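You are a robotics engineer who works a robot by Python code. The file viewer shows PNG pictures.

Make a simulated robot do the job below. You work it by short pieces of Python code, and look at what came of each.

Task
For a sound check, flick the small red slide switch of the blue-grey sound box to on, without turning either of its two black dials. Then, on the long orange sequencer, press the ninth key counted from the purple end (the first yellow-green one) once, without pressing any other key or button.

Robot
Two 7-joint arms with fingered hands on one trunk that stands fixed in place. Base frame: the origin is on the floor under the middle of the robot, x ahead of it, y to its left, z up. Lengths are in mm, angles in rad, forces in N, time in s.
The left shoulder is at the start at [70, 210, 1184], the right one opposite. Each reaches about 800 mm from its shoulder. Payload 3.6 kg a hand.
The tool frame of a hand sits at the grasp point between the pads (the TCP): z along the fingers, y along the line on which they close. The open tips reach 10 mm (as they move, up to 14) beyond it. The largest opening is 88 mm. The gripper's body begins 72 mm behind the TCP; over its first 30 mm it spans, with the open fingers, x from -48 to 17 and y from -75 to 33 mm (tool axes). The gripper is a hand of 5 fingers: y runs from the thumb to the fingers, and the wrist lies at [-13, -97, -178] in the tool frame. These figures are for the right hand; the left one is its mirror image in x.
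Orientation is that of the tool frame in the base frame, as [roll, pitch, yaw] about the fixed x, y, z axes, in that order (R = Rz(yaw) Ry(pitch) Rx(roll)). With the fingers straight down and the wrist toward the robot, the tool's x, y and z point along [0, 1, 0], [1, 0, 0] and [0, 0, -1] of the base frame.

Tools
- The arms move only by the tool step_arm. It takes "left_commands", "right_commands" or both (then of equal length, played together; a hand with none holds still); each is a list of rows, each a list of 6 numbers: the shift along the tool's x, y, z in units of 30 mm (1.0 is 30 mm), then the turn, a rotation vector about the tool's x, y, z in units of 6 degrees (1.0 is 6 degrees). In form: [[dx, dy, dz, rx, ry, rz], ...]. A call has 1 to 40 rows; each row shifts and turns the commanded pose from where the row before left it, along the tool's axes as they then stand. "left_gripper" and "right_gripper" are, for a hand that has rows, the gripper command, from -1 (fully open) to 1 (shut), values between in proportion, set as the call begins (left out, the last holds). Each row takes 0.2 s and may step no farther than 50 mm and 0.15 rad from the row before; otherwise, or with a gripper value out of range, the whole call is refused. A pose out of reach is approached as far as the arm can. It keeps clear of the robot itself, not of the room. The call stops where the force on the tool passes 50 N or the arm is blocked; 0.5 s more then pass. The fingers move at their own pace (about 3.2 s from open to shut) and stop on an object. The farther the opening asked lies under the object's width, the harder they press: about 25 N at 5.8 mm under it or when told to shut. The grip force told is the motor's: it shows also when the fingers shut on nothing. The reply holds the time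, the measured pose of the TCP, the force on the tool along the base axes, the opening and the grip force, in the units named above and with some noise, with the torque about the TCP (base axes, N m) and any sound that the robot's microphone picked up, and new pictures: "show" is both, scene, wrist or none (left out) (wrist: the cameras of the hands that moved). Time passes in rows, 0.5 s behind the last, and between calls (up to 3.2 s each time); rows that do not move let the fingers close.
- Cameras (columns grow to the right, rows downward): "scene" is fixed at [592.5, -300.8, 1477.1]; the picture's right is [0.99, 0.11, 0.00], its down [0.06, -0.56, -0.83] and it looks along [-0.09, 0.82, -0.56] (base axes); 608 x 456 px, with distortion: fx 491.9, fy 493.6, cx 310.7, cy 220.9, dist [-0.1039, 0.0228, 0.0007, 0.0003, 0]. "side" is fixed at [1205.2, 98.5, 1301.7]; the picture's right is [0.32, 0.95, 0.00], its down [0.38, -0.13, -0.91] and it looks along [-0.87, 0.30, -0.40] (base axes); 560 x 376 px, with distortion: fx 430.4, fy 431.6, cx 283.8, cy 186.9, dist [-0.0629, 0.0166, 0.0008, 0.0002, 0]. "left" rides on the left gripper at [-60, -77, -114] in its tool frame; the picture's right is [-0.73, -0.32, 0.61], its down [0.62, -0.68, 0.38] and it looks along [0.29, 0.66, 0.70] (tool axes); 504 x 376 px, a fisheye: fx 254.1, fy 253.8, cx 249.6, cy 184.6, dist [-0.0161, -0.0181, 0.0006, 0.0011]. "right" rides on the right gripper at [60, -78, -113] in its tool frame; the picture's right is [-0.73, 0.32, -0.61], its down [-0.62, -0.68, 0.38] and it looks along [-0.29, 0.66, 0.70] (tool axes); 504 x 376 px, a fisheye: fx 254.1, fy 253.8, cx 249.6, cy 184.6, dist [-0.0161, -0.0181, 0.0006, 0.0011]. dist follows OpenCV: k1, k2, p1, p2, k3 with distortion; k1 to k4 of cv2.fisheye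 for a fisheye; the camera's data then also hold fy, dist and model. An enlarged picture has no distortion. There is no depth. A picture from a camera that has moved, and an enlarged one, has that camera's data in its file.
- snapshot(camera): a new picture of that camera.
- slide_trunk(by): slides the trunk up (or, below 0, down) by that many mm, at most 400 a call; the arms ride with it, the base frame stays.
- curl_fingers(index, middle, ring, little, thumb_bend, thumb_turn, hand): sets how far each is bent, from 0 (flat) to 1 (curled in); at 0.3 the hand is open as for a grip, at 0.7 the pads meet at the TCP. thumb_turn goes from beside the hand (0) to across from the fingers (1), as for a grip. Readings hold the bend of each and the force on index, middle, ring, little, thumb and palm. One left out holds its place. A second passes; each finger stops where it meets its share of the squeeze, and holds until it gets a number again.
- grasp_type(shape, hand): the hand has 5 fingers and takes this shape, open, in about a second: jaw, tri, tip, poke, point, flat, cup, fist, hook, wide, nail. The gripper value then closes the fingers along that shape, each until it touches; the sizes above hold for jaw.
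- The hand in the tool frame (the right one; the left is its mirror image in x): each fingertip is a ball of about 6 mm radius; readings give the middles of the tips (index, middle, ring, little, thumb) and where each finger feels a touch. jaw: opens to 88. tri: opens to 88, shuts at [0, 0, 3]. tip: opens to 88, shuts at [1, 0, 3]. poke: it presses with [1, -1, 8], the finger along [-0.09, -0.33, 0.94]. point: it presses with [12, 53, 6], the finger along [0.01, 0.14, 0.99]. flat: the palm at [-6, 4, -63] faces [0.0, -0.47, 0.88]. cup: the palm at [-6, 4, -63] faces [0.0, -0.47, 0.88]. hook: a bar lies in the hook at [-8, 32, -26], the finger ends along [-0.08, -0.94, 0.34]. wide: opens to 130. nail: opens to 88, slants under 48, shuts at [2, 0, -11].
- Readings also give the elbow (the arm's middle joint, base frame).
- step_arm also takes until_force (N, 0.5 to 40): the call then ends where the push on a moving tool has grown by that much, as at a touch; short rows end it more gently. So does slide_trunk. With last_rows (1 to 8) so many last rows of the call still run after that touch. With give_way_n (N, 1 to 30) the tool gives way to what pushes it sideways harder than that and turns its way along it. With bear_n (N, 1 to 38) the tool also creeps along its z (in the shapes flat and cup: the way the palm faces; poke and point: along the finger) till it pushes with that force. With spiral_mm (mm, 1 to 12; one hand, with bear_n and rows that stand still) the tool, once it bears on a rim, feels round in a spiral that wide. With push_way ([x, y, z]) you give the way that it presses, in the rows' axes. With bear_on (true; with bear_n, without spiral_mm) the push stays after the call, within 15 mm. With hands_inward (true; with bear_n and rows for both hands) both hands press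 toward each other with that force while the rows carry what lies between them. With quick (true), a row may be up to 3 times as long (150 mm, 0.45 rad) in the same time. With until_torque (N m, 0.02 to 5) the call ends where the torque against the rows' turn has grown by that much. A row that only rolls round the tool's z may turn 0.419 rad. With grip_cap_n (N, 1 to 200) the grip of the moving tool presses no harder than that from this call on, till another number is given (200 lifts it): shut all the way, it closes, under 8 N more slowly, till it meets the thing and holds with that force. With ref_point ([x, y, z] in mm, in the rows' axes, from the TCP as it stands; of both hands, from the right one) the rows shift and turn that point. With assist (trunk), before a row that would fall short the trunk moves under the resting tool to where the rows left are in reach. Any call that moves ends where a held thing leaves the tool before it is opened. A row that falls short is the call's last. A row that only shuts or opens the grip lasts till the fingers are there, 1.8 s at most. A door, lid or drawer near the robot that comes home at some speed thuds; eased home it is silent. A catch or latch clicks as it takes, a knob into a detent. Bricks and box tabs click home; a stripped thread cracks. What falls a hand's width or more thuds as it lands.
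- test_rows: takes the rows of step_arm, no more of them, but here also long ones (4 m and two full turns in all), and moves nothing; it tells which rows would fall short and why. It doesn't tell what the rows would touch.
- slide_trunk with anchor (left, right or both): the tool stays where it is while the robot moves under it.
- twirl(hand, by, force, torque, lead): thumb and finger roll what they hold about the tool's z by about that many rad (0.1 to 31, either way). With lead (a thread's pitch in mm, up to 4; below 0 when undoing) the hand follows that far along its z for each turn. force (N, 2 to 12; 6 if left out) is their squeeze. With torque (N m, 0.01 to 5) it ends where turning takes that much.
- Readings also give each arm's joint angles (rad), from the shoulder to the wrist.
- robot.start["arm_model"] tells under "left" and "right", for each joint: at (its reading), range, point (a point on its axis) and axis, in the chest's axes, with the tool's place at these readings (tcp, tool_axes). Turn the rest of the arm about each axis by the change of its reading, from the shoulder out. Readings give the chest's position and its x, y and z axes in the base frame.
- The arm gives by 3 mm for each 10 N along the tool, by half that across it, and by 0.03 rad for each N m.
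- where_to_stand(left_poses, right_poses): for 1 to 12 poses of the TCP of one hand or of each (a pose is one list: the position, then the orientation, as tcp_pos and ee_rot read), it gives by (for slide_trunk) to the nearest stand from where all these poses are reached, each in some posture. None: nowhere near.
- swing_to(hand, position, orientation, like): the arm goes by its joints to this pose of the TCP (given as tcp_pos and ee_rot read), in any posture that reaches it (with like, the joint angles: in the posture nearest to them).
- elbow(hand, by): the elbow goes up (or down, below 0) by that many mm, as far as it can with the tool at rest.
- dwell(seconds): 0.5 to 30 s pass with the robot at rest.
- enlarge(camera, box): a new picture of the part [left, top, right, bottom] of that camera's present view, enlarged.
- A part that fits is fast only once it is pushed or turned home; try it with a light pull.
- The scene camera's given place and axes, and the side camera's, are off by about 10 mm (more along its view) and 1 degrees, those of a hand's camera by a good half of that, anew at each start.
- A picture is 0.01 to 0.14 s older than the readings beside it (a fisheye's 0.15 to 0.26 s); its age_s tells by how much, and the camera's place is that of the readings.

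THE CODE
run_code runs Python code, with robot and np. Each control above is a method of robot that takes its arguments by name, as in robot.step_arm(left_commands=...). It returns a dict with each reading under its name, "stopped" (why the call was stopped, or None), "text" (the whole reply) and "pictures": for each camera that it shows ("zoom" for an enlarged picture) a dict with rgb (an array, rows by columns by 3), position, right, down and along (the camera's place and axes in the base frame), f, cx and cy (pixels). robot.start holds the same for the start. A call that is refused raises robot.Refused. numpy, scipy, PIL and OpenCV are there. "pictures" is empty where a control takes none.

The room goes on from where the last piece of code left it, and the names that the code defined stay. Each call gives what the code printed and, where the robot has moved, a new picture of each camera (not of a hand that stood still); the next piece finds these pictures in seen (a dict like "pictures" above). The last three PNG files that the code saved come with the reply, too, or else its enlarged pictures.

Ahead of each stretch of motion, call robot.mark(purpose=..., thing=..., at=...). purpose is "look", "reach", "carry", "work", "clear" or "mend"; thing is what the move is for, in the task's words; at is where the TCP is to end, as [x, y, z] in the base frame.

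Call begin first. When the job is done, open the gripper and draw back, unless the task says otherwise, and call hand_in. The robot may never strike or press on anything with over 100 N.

Request:
begin()

```text
The code runs in /workdir/runs/start0.
time: 0.0
left_tcp_pos: [327.1, 450.3, 1159.7]
left_ee_rot: [3.141, 0.001, 1.572]
left_contact_force: [0.3, -0.1, -0.5]
left_wrist_torque: [0.01, 0.0, 0.0]
left_grip_width: 87.8
left_gripper_force: 0.0
left_shape: jaw
left_bend: [0.3, 0.3, 0.3, 0.3, 0.3, 0.97]
left_finger forces: [0.1, 0.0, 0.0, 0.0, 0.0, 0.1]
left_fingertips: [[-5.8, 48.6, 1.8], [8.9, 50.2, 2.5], [23.4, 50.2, -0.5], [36.3, 48.4, -16.4], [0.0, -49.6, 0.7]]
left_joint angles: [1.175, 2.117, -0.785, 2.161, 1.88, -1.175, 0.185]
left_elbow: [-53.4, 482.8, 1260.6]
right_tcp_pos: [496.4, 45.0, 1115.7]
right_ee_rot: [-3.141, 0.003, 1.571]
right_contact_force: [-0.1, -0.2, -0.5]
right_wrist_torque: [0.01, 0.02, -0.02]
right_grip_width: 87.6
right_gripper_force: 0.2
right_shape: jaw
right_bend: [0.3, 0.3, 0.3, 0.3, 0.3, 0.97]
right_finger forces: [0.0, 0.0, 0.1, 0.0, 0.0, 0.0]
right_fingertips: [[5.2, 48.8, 1.5], [-8.7, 50.0, 3.4], [-22.7, 49.5, 0.2], [-35.8, 48.0, -15.7], [0.2, -50.5, 0.7]]
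right_joint angles: [2.115, 0.229, -1.81, 1.787, -1.728, 1.337, -1.553]
right_elbow: [336.6, -253.1, 1338.6]
trunk travel left (down, up): [-720.0, 220.0]
chest position: [2.3, 1.7, 1183.3]
chest axes: [[1.0, 0.0, -0.0017], [0.0, 1.0, -0.0016], [0.0017, 0.0016, 1.0]]
at 0 s; pictures: scene, right, left, side
```

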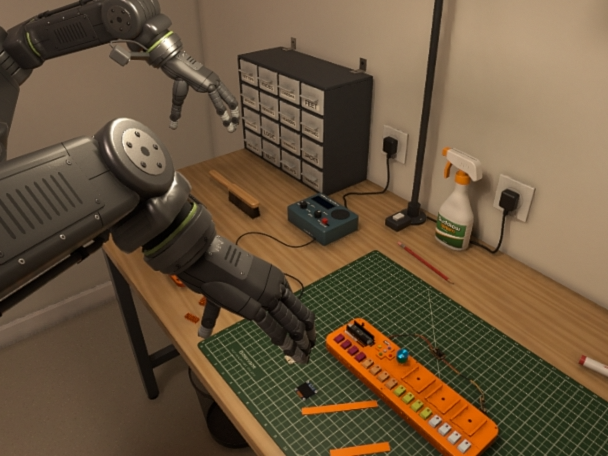

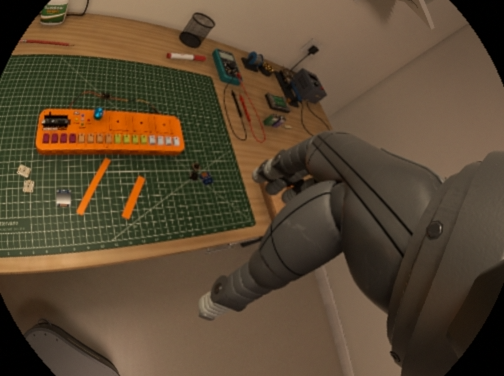

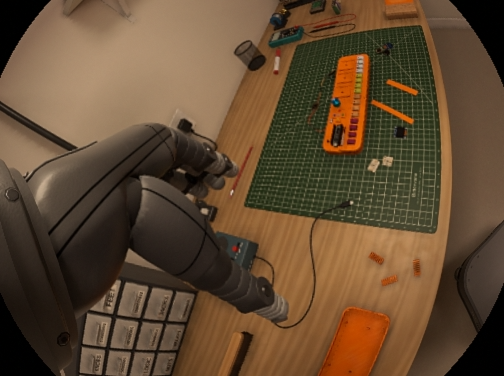

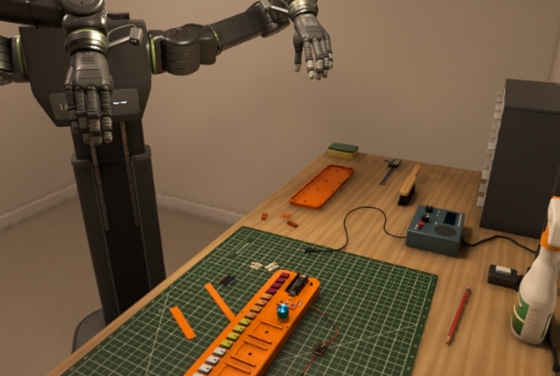

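```python
print(robot.start.keys())
for k,v in robot.start['pictures'].items():
    print(k,{a:(b if a!='rgb' else b.shape) for a,b in v.items()})
print(robot.start['arm_model'])
z1=robot.enlarge(camera='scene',box=[275,180,375,255])
z2=robot.enlarge(camera='side',box=[390,195,485,259])
print(z1['text']); print({a:(b if a!='rgb' else b.shape) for a,b in z1['pictures']['zoom'].items()})
z3=robot.enlarge(camera='left',box=[190,215,280,282])
```

```text
dict_keys(['stopped', 'text', 'time', 'left_tcp_pos', 'left_ee_rot', 'left_contact_force', 'left_wrist_torque', 'left_grip_width', 'left_gripper_force', 'left_shape', 'left_bend', 'left_finger forces', 'left_fingertips', 'left_joint angles', 'left_elbow', 'right_tcp_pos', 'right_ee_rot', 'right_contact_force', 'right_wrist_torque', 'right_grip_width', 'right_gripper_force', 'right_shape', 'right_bend', 'right_finger forces', 'right_fingertips', 'right_joint angles', 'right_elbow', 'trunk travel left (down, up)', 'chest position', 'chest axes', 'pictures', 'arm_model'])
scene {'position': array([ 592.5, -300.8, 1477.1]), 'right': array([0.9936, 0.1126, 0.    ]), 'down': array([ 0.0629, -0.5552, -0.8293]), 'along': array([-0.0934,  0.824 , -0.5588]), 'f': 491.9, 'cx': 310.7, 'cy': 220.9, 'fy': 493.6, 'dist': array([-0.1039,  0.0228,  0.0007,  0.0003,  0.    ]), 'model': 'radial', 'age_s': 0.088, 'rgb': (456, 608, 3)}
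right {'position': array([ 418.6,  103.5, 1229. ]), 'right': array([ 0.3232, -0.7254,  0.6077]), 'down': array([-0.6813, -0.624 , -0.3825]), 'along': array([ 0.6567, -0.2904, -0.6959]), 'f': 254.1, 'cx': 249.6, 'cy': 184.6, 'fy': 253.8, 'dist': array([-0.0161, -0.0181,  0.0006,  0.0011]), 'model': 'fisheye', 'age_s': 0.187, 'rgb': (376, 504, 3)}
left {'position': array([ 249. ,  390.2, 1273.4]), 'right': array([-0.3244, -0.7265, -0.6058]), 'down': array([-0.6802,  0.6242, -0.3842]), 'along': array([ 0.6573,  0.2875, -0.6966]), 'f': 254.1, 'cx': 249.6, 'cy': 184.6, 'fy': 253.8, 'dist': array([-0.0161, -0.0181,  0.0006,  0.0011]), 'model': 'fisheye', 'age_s': 0.22, 'rgb': (376, 504, 3)}
side {'position': array([1205.2,   98.5, 1301.7]), 'right': array([0.3234, 0.9463, 0.    ]), 'down': array([ 0.3826, -0.1308, -0.9146]), 'along': array([-0.8655,  0.2958, -0.4043]), 'f': 430.4, 'cx': 283.8, 'cy': 186.9, 'fy': 431.6, 'dist': array([-0.0629,  0.0166,  0.0008,  0.0002,  0.    ]), 'model': 'radial', 'age_s': 0.094, 'rgb': (376, 560, 3)}
{'left': {'at': [1.1753, 2.11674, -0.78487, 2.16037, 1.88024, -1.17426, 0.185], 'range': [[-1.15192, 2.96706], [-0.40143, 2.56563], [-2.56563, 2.56563], [0.03491, 2.51327], [-2.86234, 2.86234], [-1.41372, 1.41372], [-3.00197, 3.00197]], 'point': [[68.0, 140.4, 0.5], [68.0, 208.4, 0.6], [23.9, 287.0, 19.1], [-55.0, 481.1, 74.4], [35.9, 491.8, 108.4], [225.2, 458.0, 155.8], [258.4, 458.1, 112.0]], 'axis': [[0.0, -1.0, -0.0016], [0.3836, -0.0015, 0.9235], [0.4795, -0.8543, -0.2006], [0.2872, 0.3688, -0.884], [-0.9558, 0.1705, -0.2393], [-0.147, -0.9826, -0.1132], [-0.6039, -0.0015, 0.7971]], 'slides': [False, False, False, False, False, False, False], 'tcp': [322.6, 445.8, -21.8], 'tool_axes': [[0.0004, 1.0, 0.0022], [1.0, -0.0004, 0.0026], [0.0026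, 0.0022, -1.0]]}, 'right': {'at': [2.11482, 0.22934, -1.80991, 1.78722, -1.72823, 1.33779, -1.55299], 'range': [[-1.15192, 2.96706], [-0.40143, 2.56563], [-2.56563, 2.56563], [0.03491, 2.51327], [-2.86234, 2.86234], [-1.41372, 1.41372], [-3.00197, 3.00197]], 'point': [[68.0, -144.3, 0.0], [68.0, -212.2, -0.1], [144.6, -233.2, 46.4], [332.4, -254.6, 152.4], [369.7, -164.5, 148.2], [394.6, 28.2, 110.1], [427.8, 28.3, 66.2]], 'axis': [[0.0, -1.0, -0.0016], [0.5191, 0.0014, -0.8547], [0.8323, -0.2281, 0.5051], [-0.4583, 0.2292, 0.8587], [0.1257, 0.9732, -0.1927], [-0.7971, -0.0166, -0.6037], [0.6037, 0.0015, -0.7972]], 'slides': [False, False, False, False, False, False, False], 'tcp': [491.9, 41.1, -67.5], 'tool_axes': [[0.0001, 1.0, 0.002], [1.0, -0.0001, 0.0024], [0.0024, 0.002, -1.0]]}}
6.06 times; it has an f, cx and cy of its own
{'position': array([ 592.5, -300.8, 1477.1]), 'right': array([0.9936, 0.1126, 0.    ]), 'down': array([ 0.0629, -0.5552, -0.8293]), 'along': array([-0.0934,  0.824 , -0.5588]), 'f': 2981.6, 'cx': 217.0, 'cy': 247.7, 'age_s': 0.088, 'rgb': (454, 608, 3)}
at 0 s; pictures: 002_zoom.png, 003_zoom.png, 004_zoom.png
```

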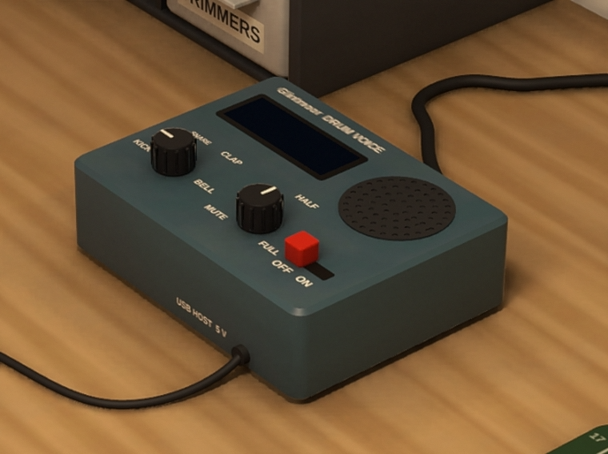

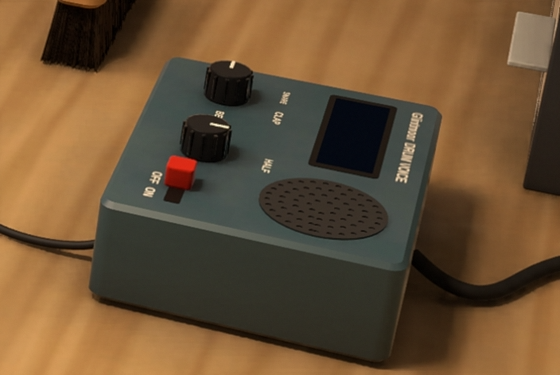

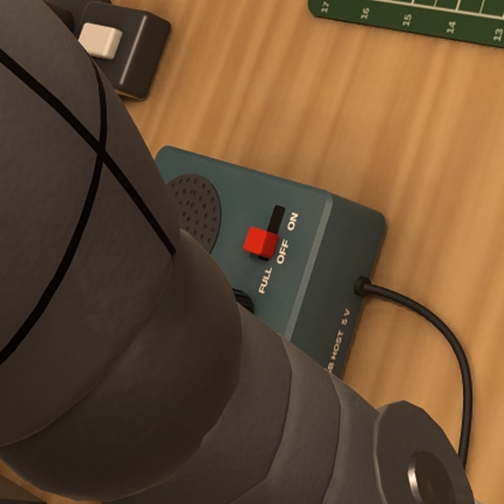

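```python
z4=robot.enlarge(camera='scene',box=[315,310,505,456])
z5=robot.enlarge(camera='right',box=[30,85,190,185])
z6=robot.enlarge(camera='left',box=[295,45,405,160])
for z in (z2,z3,z4,z5,z6):print({a:(b if a!='rgb' else b.shape) for a,b in z['pictures']['zoom'].items()})
```

```text
{'position': array([1205.2,   98.5, 1301.7]), 'right': array([0.3234, 0.9463, 0.    ]), 'down': array([ 0.3826, -0.1308, -0.9146]), 'along': array([-0.8655,  0.2958, -0.4043]), 'f': 2470.6, 'cx': -612.0, 'cy': -44.8, 'age_s': 0.094, 'rgb': (375, 560, 3)}
{'position': array([ 249. ,  390.2, 1273.4]), 'right': array([-0.3244, -0.7265, -0.6058]), 'down': array([-0.6802,  0.6242, -0.3842]), 'along': array([ 0.6573,  0.2875, -0.6966]), 'f': 1326.1, 'cx': 335.6, 'cy': -102.6, 'age_s': 0.22, 'rgb': (504, 504, 3)}
{'position': array([ 592.5, -300.8, 1477.1]), 'right': array([0.9936, 0.1126, 0.    ]), 'down': array([ 0.0629, -0.5552, -0.8293]), 'along': array([-0.0934,  0.824 , -0.5588]), 'f': 1448.1, 'cx': 0.2, 'cy': -262.2, 'age_s': 0.088, 'rgb': (454, 608, 3)}
{'position': array([ 418.6,  103.5, 1229. ]), 'right': array([ 0.3232, -0.7254,  0.6077]), 'down': array([-0.6813, -0.624 , -0.3825]), 'along': array([ 0.6567, -0.2904, -0.6959]), 'f': 451.7, 'cx': 612.0, 'cy': 390.3, 'age_s': 0.187, 'rgb': (504, 504, 3)}
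{'position': array([ 249. ,  390.2, 1273.4]), 'right': array([-0.3244, -0.7265, -0.6058]), 'down': array([-0.6802,  0.6242, -0.3842]), 'along': array([ 0.6573,  0.2875, -0.6966]), 'f': 779.5, 'cx': -141.7, 'cy': 580.3, 'age_s': 0.22, 'rgb': (504, 504, 3)}
at 0 s; pictures: 005_zoom.png, 006_zoom.png, 007_zoom.png
```

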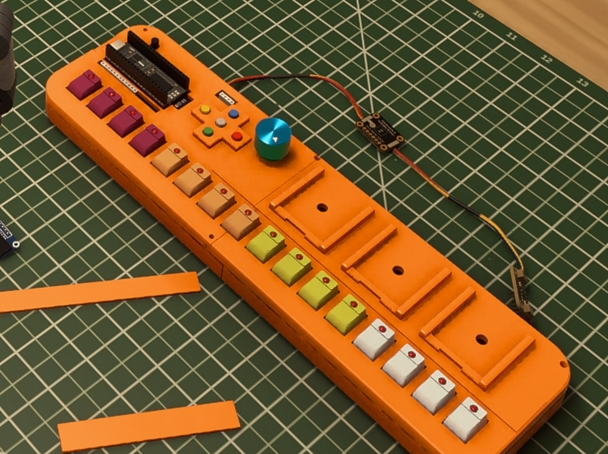

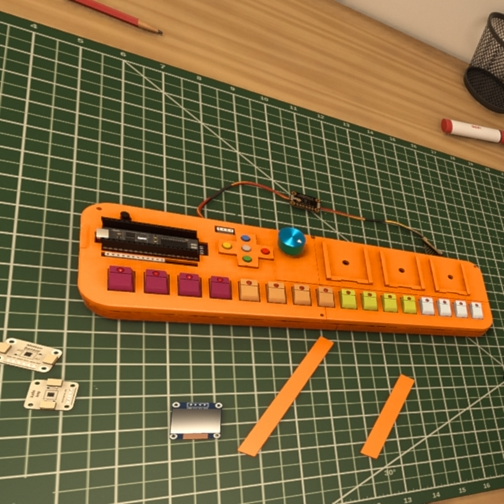

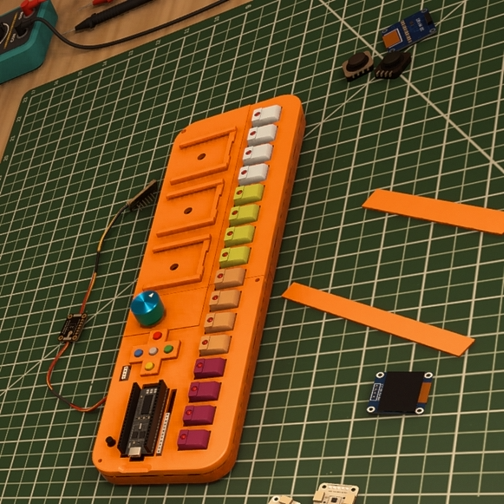

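```python
import cv2
from PIL import Image
from scipy.spatial.transform import Rotation as Rot
from scipy.optimize import least_squares
np.set_printoptions(precision=3,suppress=True)
def Z(z): return z['pictures']['zoom']
def camR(c):
    R=np.array([c['right'],c['down'],c['along']],float).T
    u,s,vt=np.linalg.svd(R); return u@vt
def nrm(c,uv):
    uv=np.array(uv,float)
    if 'dist' in c and c.get('model'):
        K=np.array([[c['f'],0,c['cx']],[0,c['fy'],c['cy']],[0,0,1]])
        if c['model']=='fisheye':
            return cv2.fisheye.undistortPoints(uv.reshape(1,1,2),K,np.array(c['dist'])).ravel()
        return cv2.undistortPoints(uv.reshape(1,1,2),K,np.array(c['dist'])).ravel()
    return np.array([(uv[0]-c['cx'])/c['f'],(uv[1]-c['cy'])/c['f']])
def ray(c,uv):
    n=nrm(c,uv); d=camR(c)@np.array([n[0],n[1],1.]); return np.array(c['position'],float),d/np.linalg.norm(d)
def tri(obs):
    A=np.zeros((3,3));b=np.zeros(3);rs=[ray(c,uv) for c,uv in obs]
    for o,d in rs:
        M=np.eye(3)-np.outer(d,d);A+=M;b+=M@o
    p=np.linalg.solve(A,b)
    return p,[round(float(np.linalg.norm(np.cross(p-o,d))),1) for o,d in rs]
def proj(c,p):
    q=camR(c).T@(np.array(p,float)-c['position'])
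    if 'dist' in c and c.get('model'):
        K=np.array([[c['f'],0,c['cx']],[0,c['fy'],c['cy']],[0,0,1]])
        if c['model']=='fisheye':
            return cv2.fisheye.projectPoints(q.reshape(1,1,3),np.zeros(3),np.zeros(3),K,np.array(c['dist']))[0].ravel()
        return cv2.projectPoints(q.reshape(1,1,3),np.zeros(3),np.zeros(3),K,np.array(c['dist']))[0].ravel()
    return np.array([c['f']*q[0]/q[2]+c['cx'],c['f']*q[1]/q[2]+c['cy']])
print('switch',tri([(Z(z1),(302,240)),(Z(z2),(181,164)),(Z(z3),(257,240))]))
print('key9 led',tri([(Z(z4),(272,233)),(Z(z5),(348,293)),(Z(z6),(228,256))]))
print('key1 led',tri([(Z(z4),(90,77)),(Z(z5),(121,270)),(Z(z6),(187,440))]))
print('key16 led',tri([(Z(z4),(474,408)),(Z(z5),(476,303)),(Z(z6),(258,116))]))
z7=robot.enlarge(camera='side',box=[180,265,340,376])
z8=robot.enlarge(camera='scene',box=[360,355,460,430])
z9=robot.enlarge(camera='right',box=[85,110,155,162])
```

```text
switch (array([520.4  , 653.804, 847.712]), [10.2, 2.3, 11.1])
key9 led (array([682.376, 215.695, 816.213]), [1.9, 2.7, 2.2])
key1 led (array([579.642, 321.169, 814.155]), [4.2, 1.8, 3.2])
key16 led (array([774.596, 124.695, 815.86 ]), [1.9, 3.9, 2.6])
at 0 s; pictures: 008_zoom.png, 009_zoom.png, 010_zoom.png
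```

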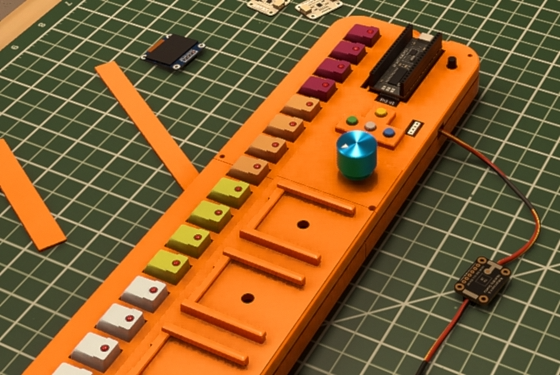

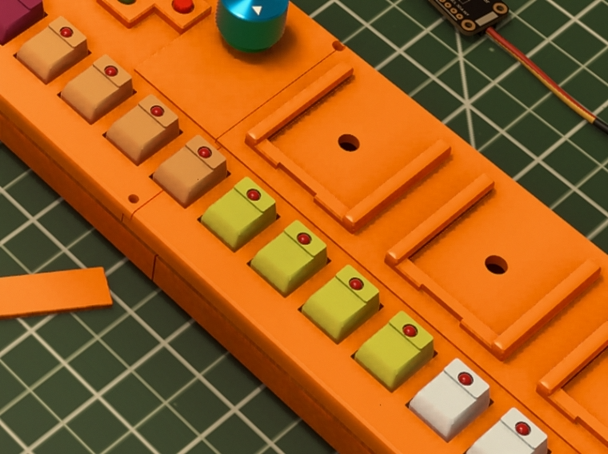

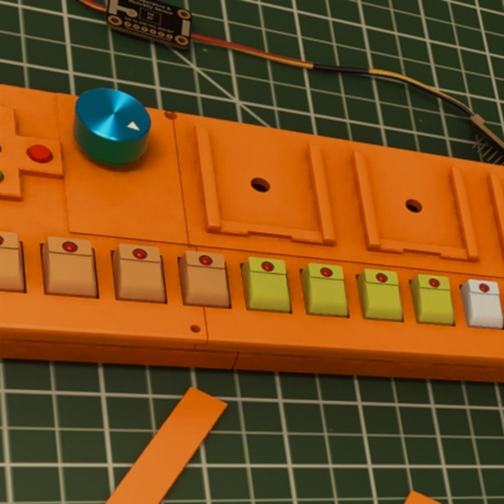

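```python
from PIL import ImageDraw
def crop(c,box,s,name,pts=None,grid=10):
    im=Image.fromarray(np.array(c['rgb']).astype(np.uint8)).crop(box)
    im=im.resize((im.width*s,im.height*s),Image.BICUBIC)
    d=ImageDraw.Draw(im)
    if grid:
        for x in range((box[0]+grid-1)//grid*grid,box[2],grid):
            X=(x-box[0]+.5)*s-.5; d.line([(X,0),(X,8)],fill=(255,255,0)); d.text((X-8,10),str(x),fill=(255,255,0))
            for y in range((box[1]+grid-1)//grid*grid,box[3],grid):
                Y=(y-box[1]+.5)*s-.5; d.ellipse([X-1,Y-1,X+1,Y+1],fill=(0,255,255))
        for y in range((box[1]+grid-1)//grid*grid,box[3],grid):
            Y=(y-box[1]+.5)*s-.5; d.line([(0,Y),(8,Y)],fill=(255,255,0)); d.text((10,Y-5),str(y),fill=(255,255,0))
    if pts is not None:
        for p in pts:
            X=(p[0]-box[0]+.5)*s-.5;Y=(p[1]-box[1]+.5)*s-.5
            d.ellipse([X-1.5,Y-1.5,X+1.5,Y+1.5],fill=(0,255,0))
    im.save(name)
crop(Z(z1),(225,175,345,295),7,'a.png')
crop(Z(z2),(135,100,245,215),7,'b.png')
crop(Z(z3),(215,190,325,320),7,'c.png')
```

```text
at 0 s; pictures: a.png, b.png, c.png
```

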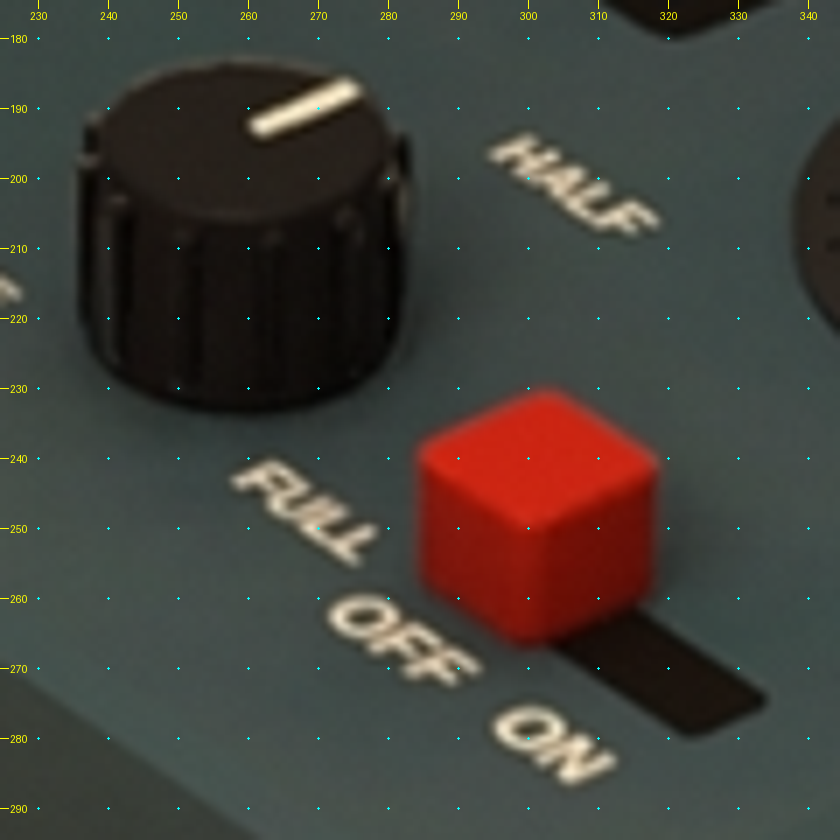

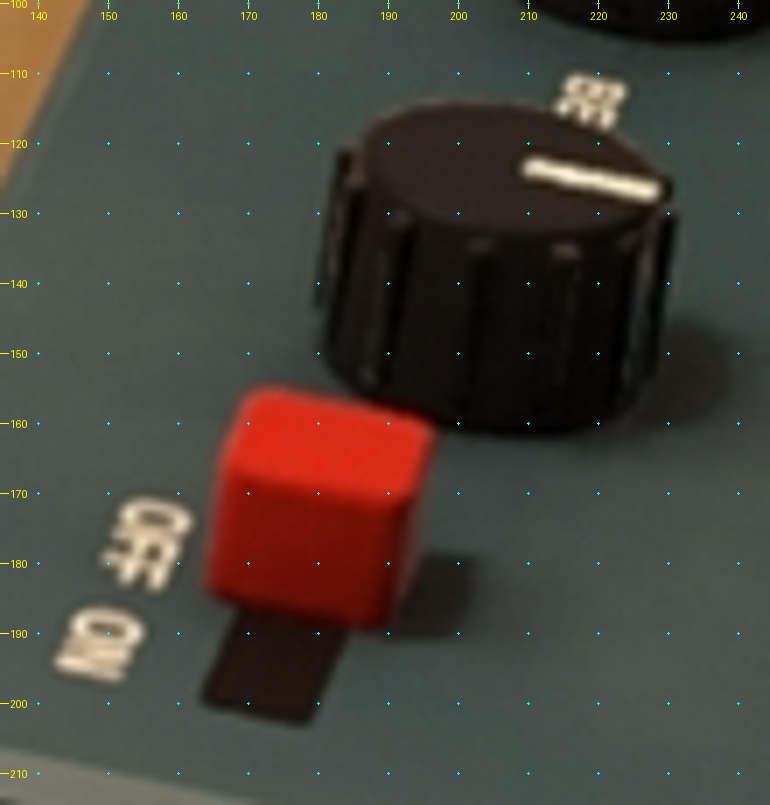

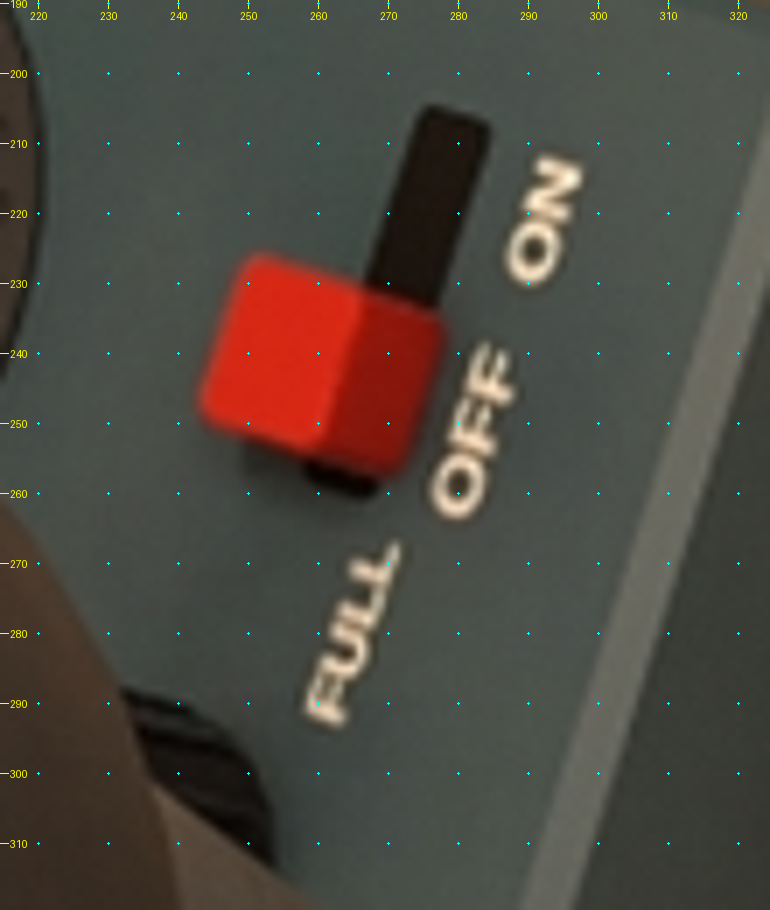

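```python
def poseR(r,h): return Rot.from_euler('xyz',r[h+'_ee_rot']).as_matrix()
def tips(r,h): return np.array(r[h+'_tcp_pos'])+np.array(r[h+'_fingertips'])@poseR(r,h).T
S=robot.start
f1=robot.enlarge(camera='scene',box=[155,75,255,150])
f2=robot.enlarge(camera='scene',box=[185,290,325,395])
f3=robot.enlarge(camera='side',box=[270,35,365,99])
f4=robot.enlarge(camera='side',box=[50,95,145,159])
ims=[]
for f,h in ((f1,'left'),(f2,'right'),(f3,'left'),(f4,'right')):
    c=Z(f); im=Image.fromarray(np.array(c['rgb']).astype(np.uint8)); d=ImageDraw.Draw(im)
    for t in tips(S,h):
        p=proj(c,t); r=6*c['f']/((t-c['position'])@c['along'])
        d.ellipse([p[0]-r,p[1]-r,p[0]+r,p[1]+r],outline=(0,255,0)); print(h,p,r)
    ims.append(im)
W=Image.new('RGB',(1216,830)); W.paste(ims[0],(0,0));W.paste(ims[1],(608,0));W.paste(ims[2],(0,455));W.paste(ims[3],(608,455)); W.save('a.png')
```

```text
left [467.367 292.356] 21.28198456379816
left [485.633 274.907] 20.963070407159123
left [496.718 245.895] 20.705016845913445
left [496.491 176.9  ] 20.65718959783069
left [136.539 266.064] 20.93993858976808
right [512.425 139.854] 25.03888591378282
right [510.164 188.994] 25.58155111364092
right [500.161 224.609] 26.301075565282652
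right [484.808 219.07 ] 27.434337001950393
right [102.455 118.554] 24.806458303771876
left [250.663 229.616] 16.920509748835894
left [290.569 230.165] 16.857805512471447
left [328.251 219.47 ] 16.798748667748136
left [361.133 171.284] 16.81820056559743
left [167.981 187.07 ] 15.407484640853742
right [353.475 244.628] 23.06998009359512
right [297.051 258.022] 23.231584390036783
right [236.273 250.645] 23.418696707064523
right [169.102 193.284] 23.76245905878468
right [345.27  148.885] 20.363362597043835
at 0 s; pictures: a.png
```

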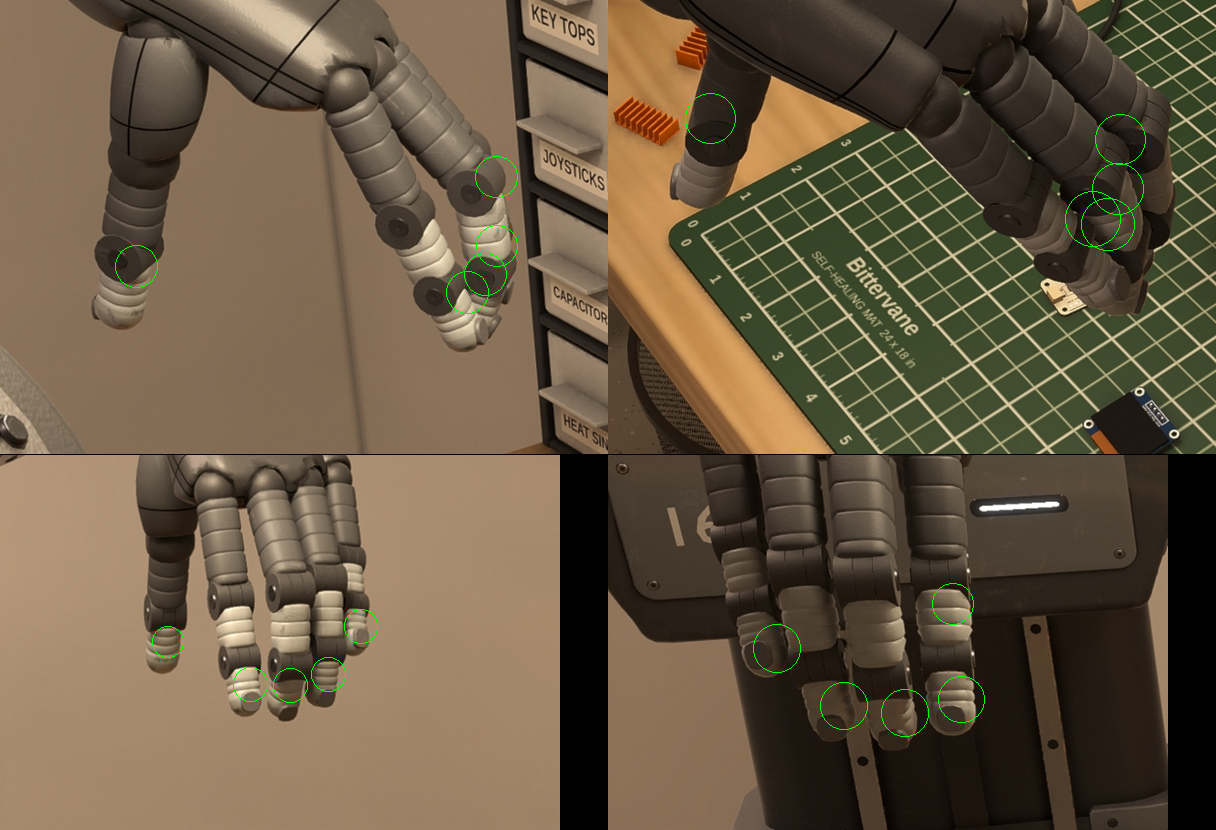

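```python
# observation: (camname, camdict, uv, pointname, sigma_px)
obs=[]
def add(cn,z,uv,pn,s=1.0): obs.append((cn,Z(z) if 'pictures' in z else z,np.array(uv,float),pn,s))
for pn,a,b,c in [('sw',(301.3,240),(181,163),(254.7,239.5)),('slotend',(329,277.3),(171,201.7),(280,205.7)),('On',(300,278),(150.5,189.3),(290.5,225.7)),('Off',(276.5,262.2),(157,173.7),(279.8,258.8)),('d2mark',(268,190),(219,125),None),('d2',(259.5,194.7),(207.5,123.3),None),('d1',(173.5,137.5),(229.5,68.5),None)]:
    add('scene',z1,a,pn);add('side',z2,b,pn)
    if c: add('left',z3,c,pn)
def led(c,uv,r):
    im=np.array(c['rgb']).astype(float); u,v=int(round(uv[0])),int(round(uv[1]))
    P=im[v-r:v+r+1,u-r:u+r+1]; w=np.clip(np.median(P[...,1])*0.6-P[...,1],0,None)
    yy,xx=np.mgrid[v-r:v+r+1,u-r:u+r+1]; w=(w>0)*((yy-v)**2+(xx-u)**2<=r*r)
    return np.array([(w*xx).sum()/w.sum(),(w*yy).sum()/w.sum()])
L={('scene',id(z8)):(z8,{5:(66,32),6:(111,71),7:(157,111),8:(204,152.5),9:(253.5,195),10:(304,239),11:(356,284),12:(410,331),13:(465,379),14:(523,429)}),
('right',id(z9)):(z9,{6:(69,247),7:(139,253.5),8:(205,260),9:(267.5,266.5),10:(326,272),11:(382,278),12:(434,283),13:(484,288)}),
('side',id(z7)):(z7,{5:(311,103),6:(294,123),7:(276,144),8:(258,166),9:(238.5,189),10:(218.5,212.5),11:(198,237),12:(176,263),13:(153.5,290.5),14:(129.5,319),15:(104,349)}),
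('left',id(z6)):(z6,{5:(209,344),6:(214,322),7:(219,299),8:(223.5,277),9:(228,255.5),10:(232.5,234.5),11:(237,214),12:(241.5,193.5),13:(246,173.5),14:(250,154),15:(254,135),16:(258,116)})}
for (cn,_),(z,d) in L.items():
    for k,uv in d.items(): add(cn,z,uv,'k%d'%k,1.0)
add('scene',z8,(348.5,143),'h1');add('right',z9,(260,185),'h1');add('side',z7,(303,224.5),'h1');add('left',z6,(174,267),'h1')
add('scene',z8,(496.5,265),'h2');add('right',z9,(413.5,206),'h2');add('side',z7,(248,298),'h2');add('left',z6,(188.5,211),'h2')
tl,tr=tips(S,'left'),tips(S,'right')
ctrl=[('scene',Z(f1),(120,308),tl[4]),('scene',Z(f1),(460,330),tl[0]),('scene',Z(f2),(88,183),tr[4]),
('side',Z(f3),(163,202),tl[4]),('side',Z(f3),(245,244),tl[0]),('side',Z(f3),(285,248),tl[1]),('side',Z(f3),(320,236),tl[2]),
('side',Z(f4),(345,258),tr[0]),('side',Z(f4),(284,271),tr[1]),('side',Z(f4),(222,263),tr[2])]
CN=['scene','side','left','right']
cal={k:np.zeros(6) for k in CN}
def fix(cn,c,x=None):
    x=cal[cn] if x is None else x
    R=camR(c); R2=R@Rot.from_rotvec(x[3:]).as_matrix(); d=dict(c)
    d['position']=np.array(c['position'],float)+R@x[:3]; d['right'],d['down'],d['along']=R2.T
    return d
def BA():
    pn=sorted({o[3] for o in obs if sum(1 for q in obs if q[3]==o[3])>1})
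    P0=np.array([tri([(fix(o[0],o[1]),o[2]) for o in obs if o[3]==p])[0] for p in pn])
    def res(x):
        C={k:x[6*i:6*i+6]*[1,1,1,.001,.001,.001] for i,k in enumerate(CN)};P=x[24:].reshape(-1,3);r=[];cache={}
        def F(cn,c):
            if id(c) not in cache: cache[id(c)]=fix(cn,c,C[cn])
            return cache[id(c)]
        for cn,c,uv,p,s in obs:
            if p in pn: r+=list((proj(F(cn,c),P[pn.index(p)])-uv)/s)
        for cn,c,uv,p in ctrl: r+=list((proj(F(cn,c),p)-uv)/4)
        for k in CN:
            sg=np.array([7,7,12,.012,.012,.012])*(1 if k in('scene','side') else .55); r+=list(C[k]/sg)
        return np.array(r)
    s=least_squares(res,np.r_[np.concatenate([cal[k]/[1,1,1,.001,.001,.001] for k in CN]),P0.ravel()])
    for i,k in enumerate(CN): cal[k]=s.x[6*i:6*i+6]*[1,1,1,.001,.001,.001]
    print('rms',np.sqrt(np.mean(s.fun**2)),np.abs(s.fun).max())
    return dict(zip(pn,s.x[24:].reshape(-1,3))),s
PT,s=BA(); print(cal)
for k,v in PT.items(): print(k,v)
print(s.fun[-44:-24]*4)
```

```text
rms 0.5840924380629189 3.728995671903307
{'scene': array([-5.429, -4.915, 18.457,  0.012,  0.007,  0.003]), 'side': array([ 7.619, -1.267, -0.597,  0.005, -0.005, -0.006]), 'left': array([-1.541,  0.963,  6.885, -0.004,  0.007, -0.025]), 'right': array([ 0.111, -3.171, -6.425,  0.012, -0.001,  0.002])}
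Off [509.418 651.724 848.107]
On [519.121 642.154 848.015]
d1 [462.641 716.089 861.29 ]
d2 [500.194 678.928 860.68 ]
d2mark [503.181 682.027 860.985]
h1 [704.672 247.235 828.213]
h2 [740.718 211.225 828.204]
k10 [689.488 210.495 832.818]
k11 [702.165 197.723 832.861]
k12 [714.907 185.011 832.764]
k13 [727.576 172.315 832.694]
k14 [740.4   159.633 832.571]
k15 [753.479 146.726 832.56 ]
k5 [625.838 274.261 832.878]
k6 [638.582 261.538 832.786]
k7 [651.275 248.728 832.94 ]
k8 [663.967 236.015 832.85 ]
k9 [676.775 223.207 832.825]
slotend [529.858 643.799 848.041]
sw [518.353 654.904 856.723]
[-3.289 -1.399 -4.507  2.755  6.798 -0.099  1.508  1.562 -0.093  2.698
 -0.158 -0.591  2.617  0.897 -3.534 -1.946  1.065 -1.864  2.48  -1.484]
at 0 s; pictures: none, as the robot has not moved
```

```python
def onplane(cn,c,uv,z):
    o,d=ray(fix(cn,c),uv); return o+d*(z-o[2])/d[2]
sc=S['pictures']['scene']; sd=S['pictures']['side']
print('mat corner',tri([(fix('scene',sc),(376,250)),(fix('side',sd),(438,275))]))
for n,uv in dict(cab=(324,197),cab2=(245,148),post=(413,222),bottle=(452,245),brush=(250,215)).items(): print(n,onplane('scene',sc,uv,806))
print('blue knob',tri([(fix('scene',Z(z4)),(273,132)),(fix('side',Z(z7)),(357,143))]))
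U=np.array([1,-1,0])/2**.5; V=np.array([1,1,0])/2**.5; Zv=np.array([0,0,1.])
R0=np.array([[0,1,0],[1,0,0],[0,0,-1.]]).T
def handR(yaw,tilt): return Rot.from_euler('z',yaw,degrees=True).as_matrix()@R0@Rot.from_euler('x',tilt,degrees=True).as_matrix()
print(handR(45,15).T@[0,0,-1])
def rows_from(poses,p,R):
    rows=[]
    for q,Q in poses:
        rows.append(list(R.T@(q-p)/30)+list(Rot.from_matrix(R.T@Q).as_rotvec()/np.radians(6))); p,R=q,Q
    return [[float(a) for a in r] for r in rows]
def ease(n): t=np.arange(1,n+1)/n; return (1-np.cos(np.pi*t))/2
def line(p,R,q,Q,n):
    w=Rot.from_matrix(R.T@Q).as_rotvec()
    return [(p+(q-p)*s,R@Rot.from_rotvec(w*s).as_matrix()) for s in ease(n)]
tipT=np.array([-12,52,0.])
Rs=handR(45,15); p0=np.array(S['left_tcp_pos']);Rl=poseR(S,'left')
hover=PT['sw']-12.5*U-2.5*V+35*Zv
path=line(p0,Rl,hover-Rs@tipT,Rs,16)
path2=path+line(path[-1][0],Rs,path[-1][0]-37*Zv,Rs,3)
Rk=handR(0,15); kp=PT['k9']-6*V+6*Zv
path2+=line(path[-1][0],Rs,kp+40*Zv-Rk@tipT,Rk,16)+[(kp-Rk@tipT,Rk)]
print(robot.test_rows(left_commands=rows_from(path2,p0,Rl))['text'])
```

```text
mat corner (array([638.557, 618.588, 807.656]), [0.6, 0.6])
cab [502.236 841.515 806.   ]
cab2 [ 226.149 1120.987  806.   ]
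post [730.436 745.044 806.   ]
bottle [814.473 657.378 806.   ]
brush [324.799 733.604 806.   ]
blue knob (array([678.24 , 282.3  , 845.869]), [0.3, 0.3])
[0.    0.259 0.966]
every row is in reach
left fingertips at the last pose, as now bent (base frame): [[667.0, 224.0, 839.0], [667.0, 238.0, 837.0], [668.0, 252.0, 840.0], [670.0, 265.0, 856.0], [571.0, 229.0, 865.0]]
at 0 s; pictures: scene, side
```

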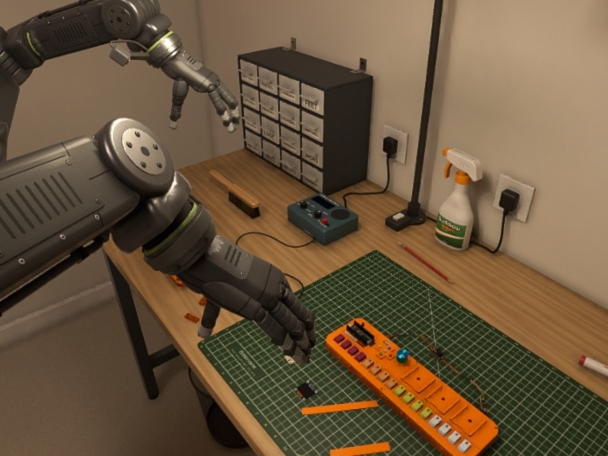

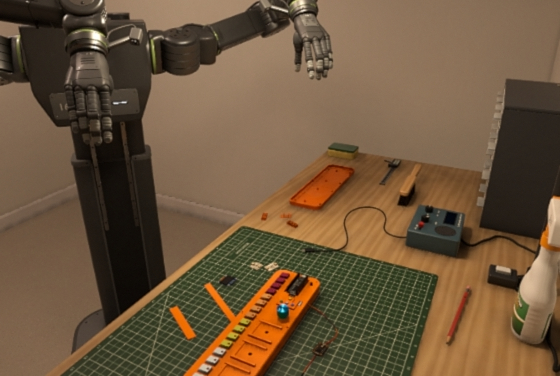

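```python
robot.mark(purpose='reach',thing='red slide switch of the sound box',at=[float(a) for a in hover-37*Zv-Rs@tipT])
r=robot.grasp_type(shape='point',hand='left'); print(r['text'])
g1=robot.enlarge(camera='scene',box=[155,70,255,145])
g2=robot.enlarge(camera='side',box=[270,30,365,94])
```

```text
time: 1.6
left_tcp_pos: [327.3, 450.4, 1159.9]
left_ee_rot: [-3.14, 0.001, 1.572]
left_contact_force: [-0.4, 0.3, 0.2]
left_wrist_torque: [0.01, -0.02, 0.0]
left_grip_width: 0.1
left_gripper_force: 0.0
left_shape: point
left_bend: [0.27, 0.96, 0.97, 0.96, 0.98, 0.6]
left_finger forces: [0.1, 0.0, 0.0, 0.0, 0.0, 0.0]
left_fingertips: [[-12.3, 54.8, -1.0], [8.1, -5.6, -43.0], [21.1, -9.3, -49.2], [32.6, -9.4, -51.2], [-15.8, 27.7, -22.9]]
left_joint angles: [1.175, 2.115, -0.784, 2.159, 1.881, -1.176, 0.185]
left_elbow: [-50.0, 481.7, 1258.2]
right_tcp_pos: [496.6, 45.1, 1116.0]
right_ee_rot: [-3.141, 0.003, 1.571]
right_contact_force: [-0.2, 0.5, 0.1]
right_wrist_torque: [0.0, -0.02, 0.02]
right_grip_width: 87.6
right_gripper_force: 0.1
right_shape: jaw
right_bend: [0.3, 0.3, 0.3, 0.3, 0.3, 0.97]
right_finger forces: [0.0, 0.0, 0.0, 0.1, 0.0, 0.1]
right_fingertips: [[5.2, 48.8, 1.5], [-8.7, 50.0, 3.4], [-22.7, 49.5, 0.2], [-35.8, 48.0, -15.7], [0.2, -50.5, 0.7]]
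right_joint angles: [2.115, 0.229, -1.81, 1.784, -1.726, 1.339, -1.555]
right_elbow: [336.6, -253.1, 1338.6]
trunk travel left (down, up): [-720.0, 220.0]
chest position: [2.2, 1.7, 1183.3]
chest axes: [[1.0, 0.0, -0.0016], [0.0, 1.0, -0.0016], [0.0016, 0.0016, 1.0]]
at 2 s; pictures: scene, left, side, 018_zoom.png, 019_zoom.png
```

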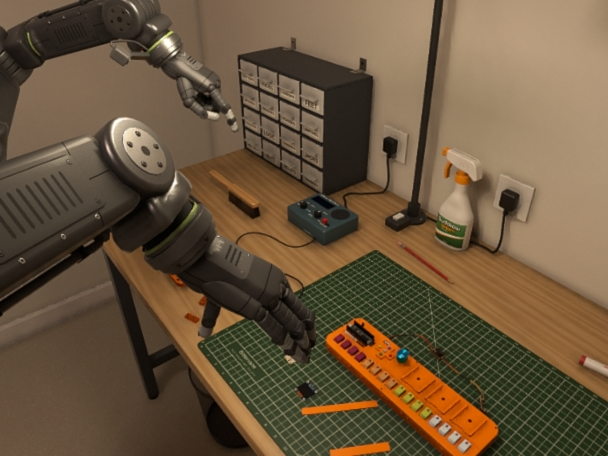

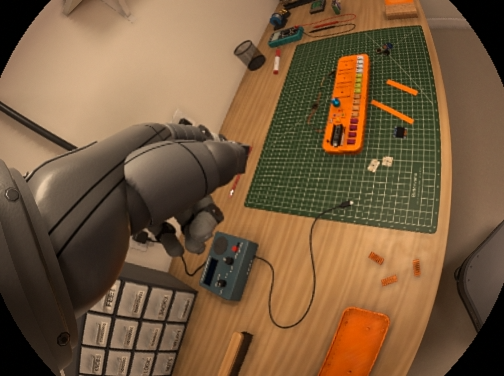

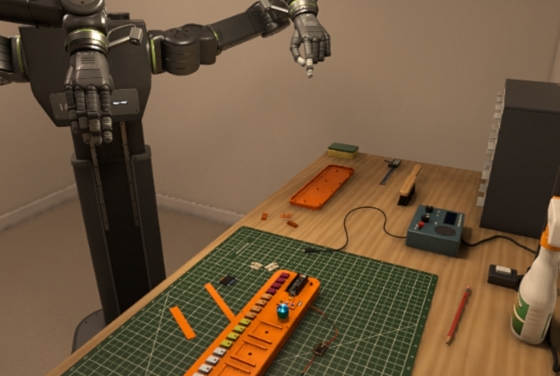

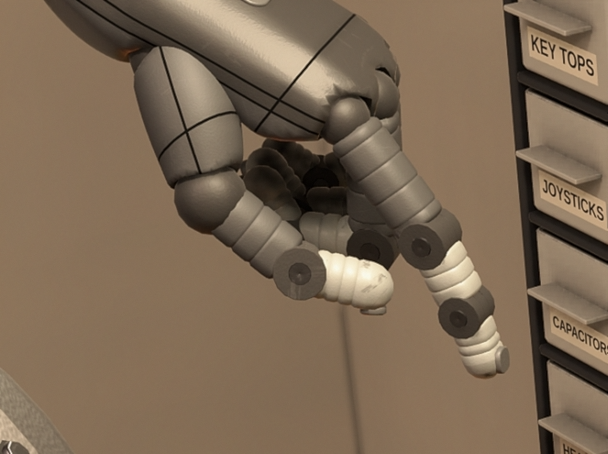

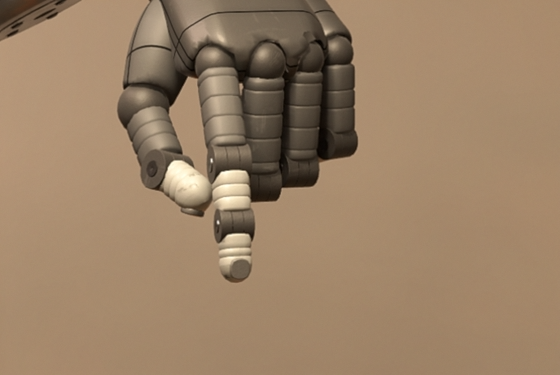

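```python
hist=[r]
tipT=np.array([-12.3,54.5,-1.0])
cmd=[np.array(r['left_tcp_pos']),poseR(r,'left')]
def go(poses,**kw):
    rows=rows_from(poses,*cmd)
    r=robot.step_arm(left_commands=rows,**kw); hist.append(r)
    if not r['stopped']: cmd[0],cmd[1]=poses[-1]
    rep(r); return r
def rep(r):
    t=tips(r,'left')[0]
    print('stop',r['stopped'],'| tcp',r['left_tcp_pos'],'cmd',cmd[0],'rot err',Rot.from_matrix(cmd[1].T@poseR(r,'left')).as_rotvec())
    print(' tip',t,'tool',r['left_fingertips'][0],'F',r['left_contact_force'],'ff',r['left_finger forces'])
    for l in r['text'].split('\n'):
        if any(w in l for w in('sound','touch','mean','click')): print(' >>',l)
gap=PT['sw']-12.7*U-2*V; gap[2]=856.0
hover=gap+25*Zv
r=go(line(*cmd,hover-Rs@tipT,Rs,16))
h1=robot.enlarge(camera='scene',box=[275,180,375,255])
h2=robot.enlarge(camera='side',box=[380,180,475,244])
```

```text
stop None | tcp [460.4, 632.1, 894.2] cmd [461.854 633.761 894.14 ] rot err [-0.004 -0.    -0.002]
 tip [504.076 660.349 880.703] tool [-11.0, 52.6, 0.1] F [-0.4, -0.4, -0.1] ff [0.1, 0.1, 0.0, 0.1, 0.0, 0.0]
at 6 s; pictures: scene, left, side, 022_zoom.png, 023_zoom.png
```

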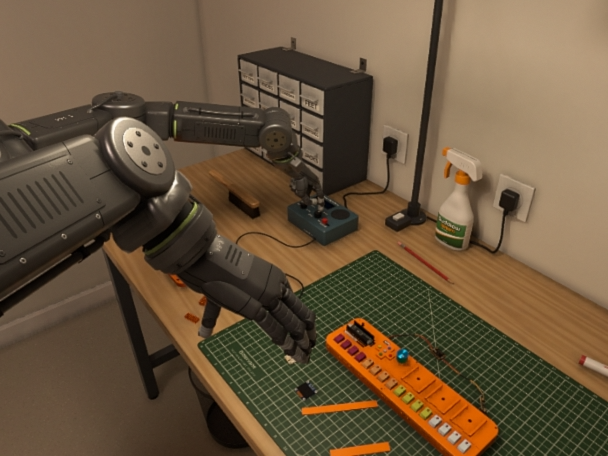

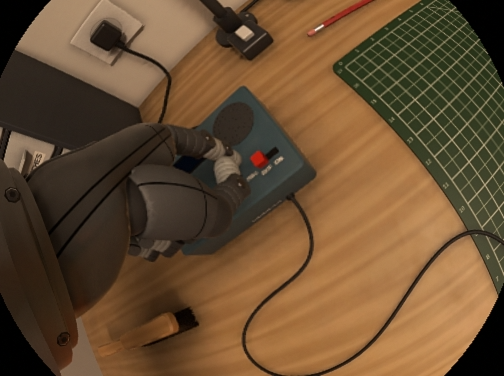

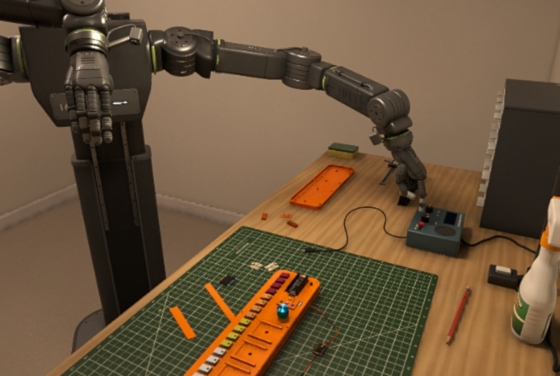

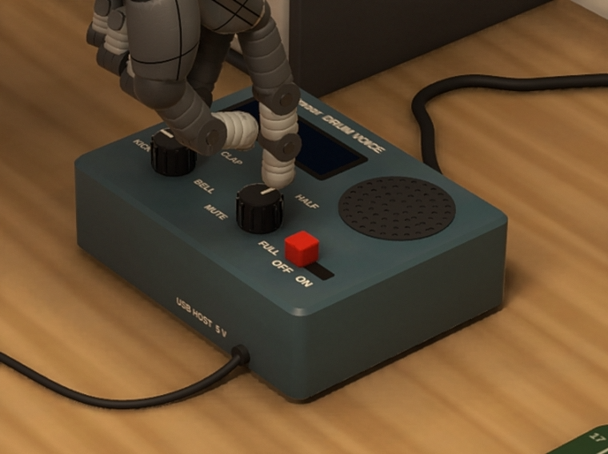

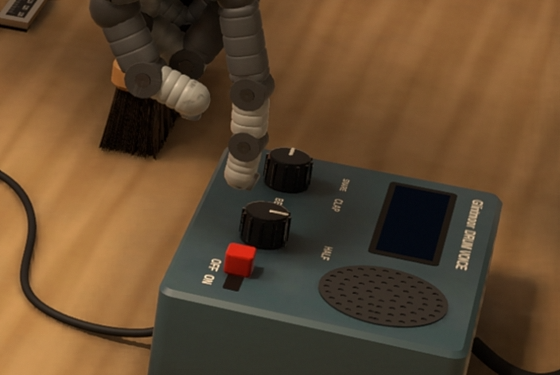

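```python
h3=robot.enlarge(camera='left',box=[195,115,295,195])
sn=robot.snapshot(camera='left'); print(sn.keys(), sn['text'])
def circ(c,p,rad=6,n=24):
    q=proj(c,p); r_=rad*c['f']/((p-c['position'])@c['along']); a=np.linspace(0,2*np.pi,n,endpoint=False)
    return list(q+r_*np.c_[np.cos(a),np.sin(a)])+[q]
t=tips(r,'left')[0]
crop(Z(h1),(235,120,335,220),7,'a.png',circ(fix('scene',Z(h1)),t))
crop(Z(h2),(195,120,295,220),7,'b.png',circ(fix('side',Z(h2)),t))
c=fix('left',Z(h3))
crop(Z(h3),(0,0,504,504),2,'c.png',circ(c,t)+[proj(c,PT[k]) for k in('sw','On','Off','slotend')],grid=50)
print(proj(fix('scene',Z(h1)),t),proj(fix('side',Z(h2)),t))
```

```text
dict_keys(['stopped', 'text', 'taken', 'pictures']) taken
[265.652 176.201] [238.428 175.45 ]
at 6 s; pictures: a.png, b.png, c.png
```

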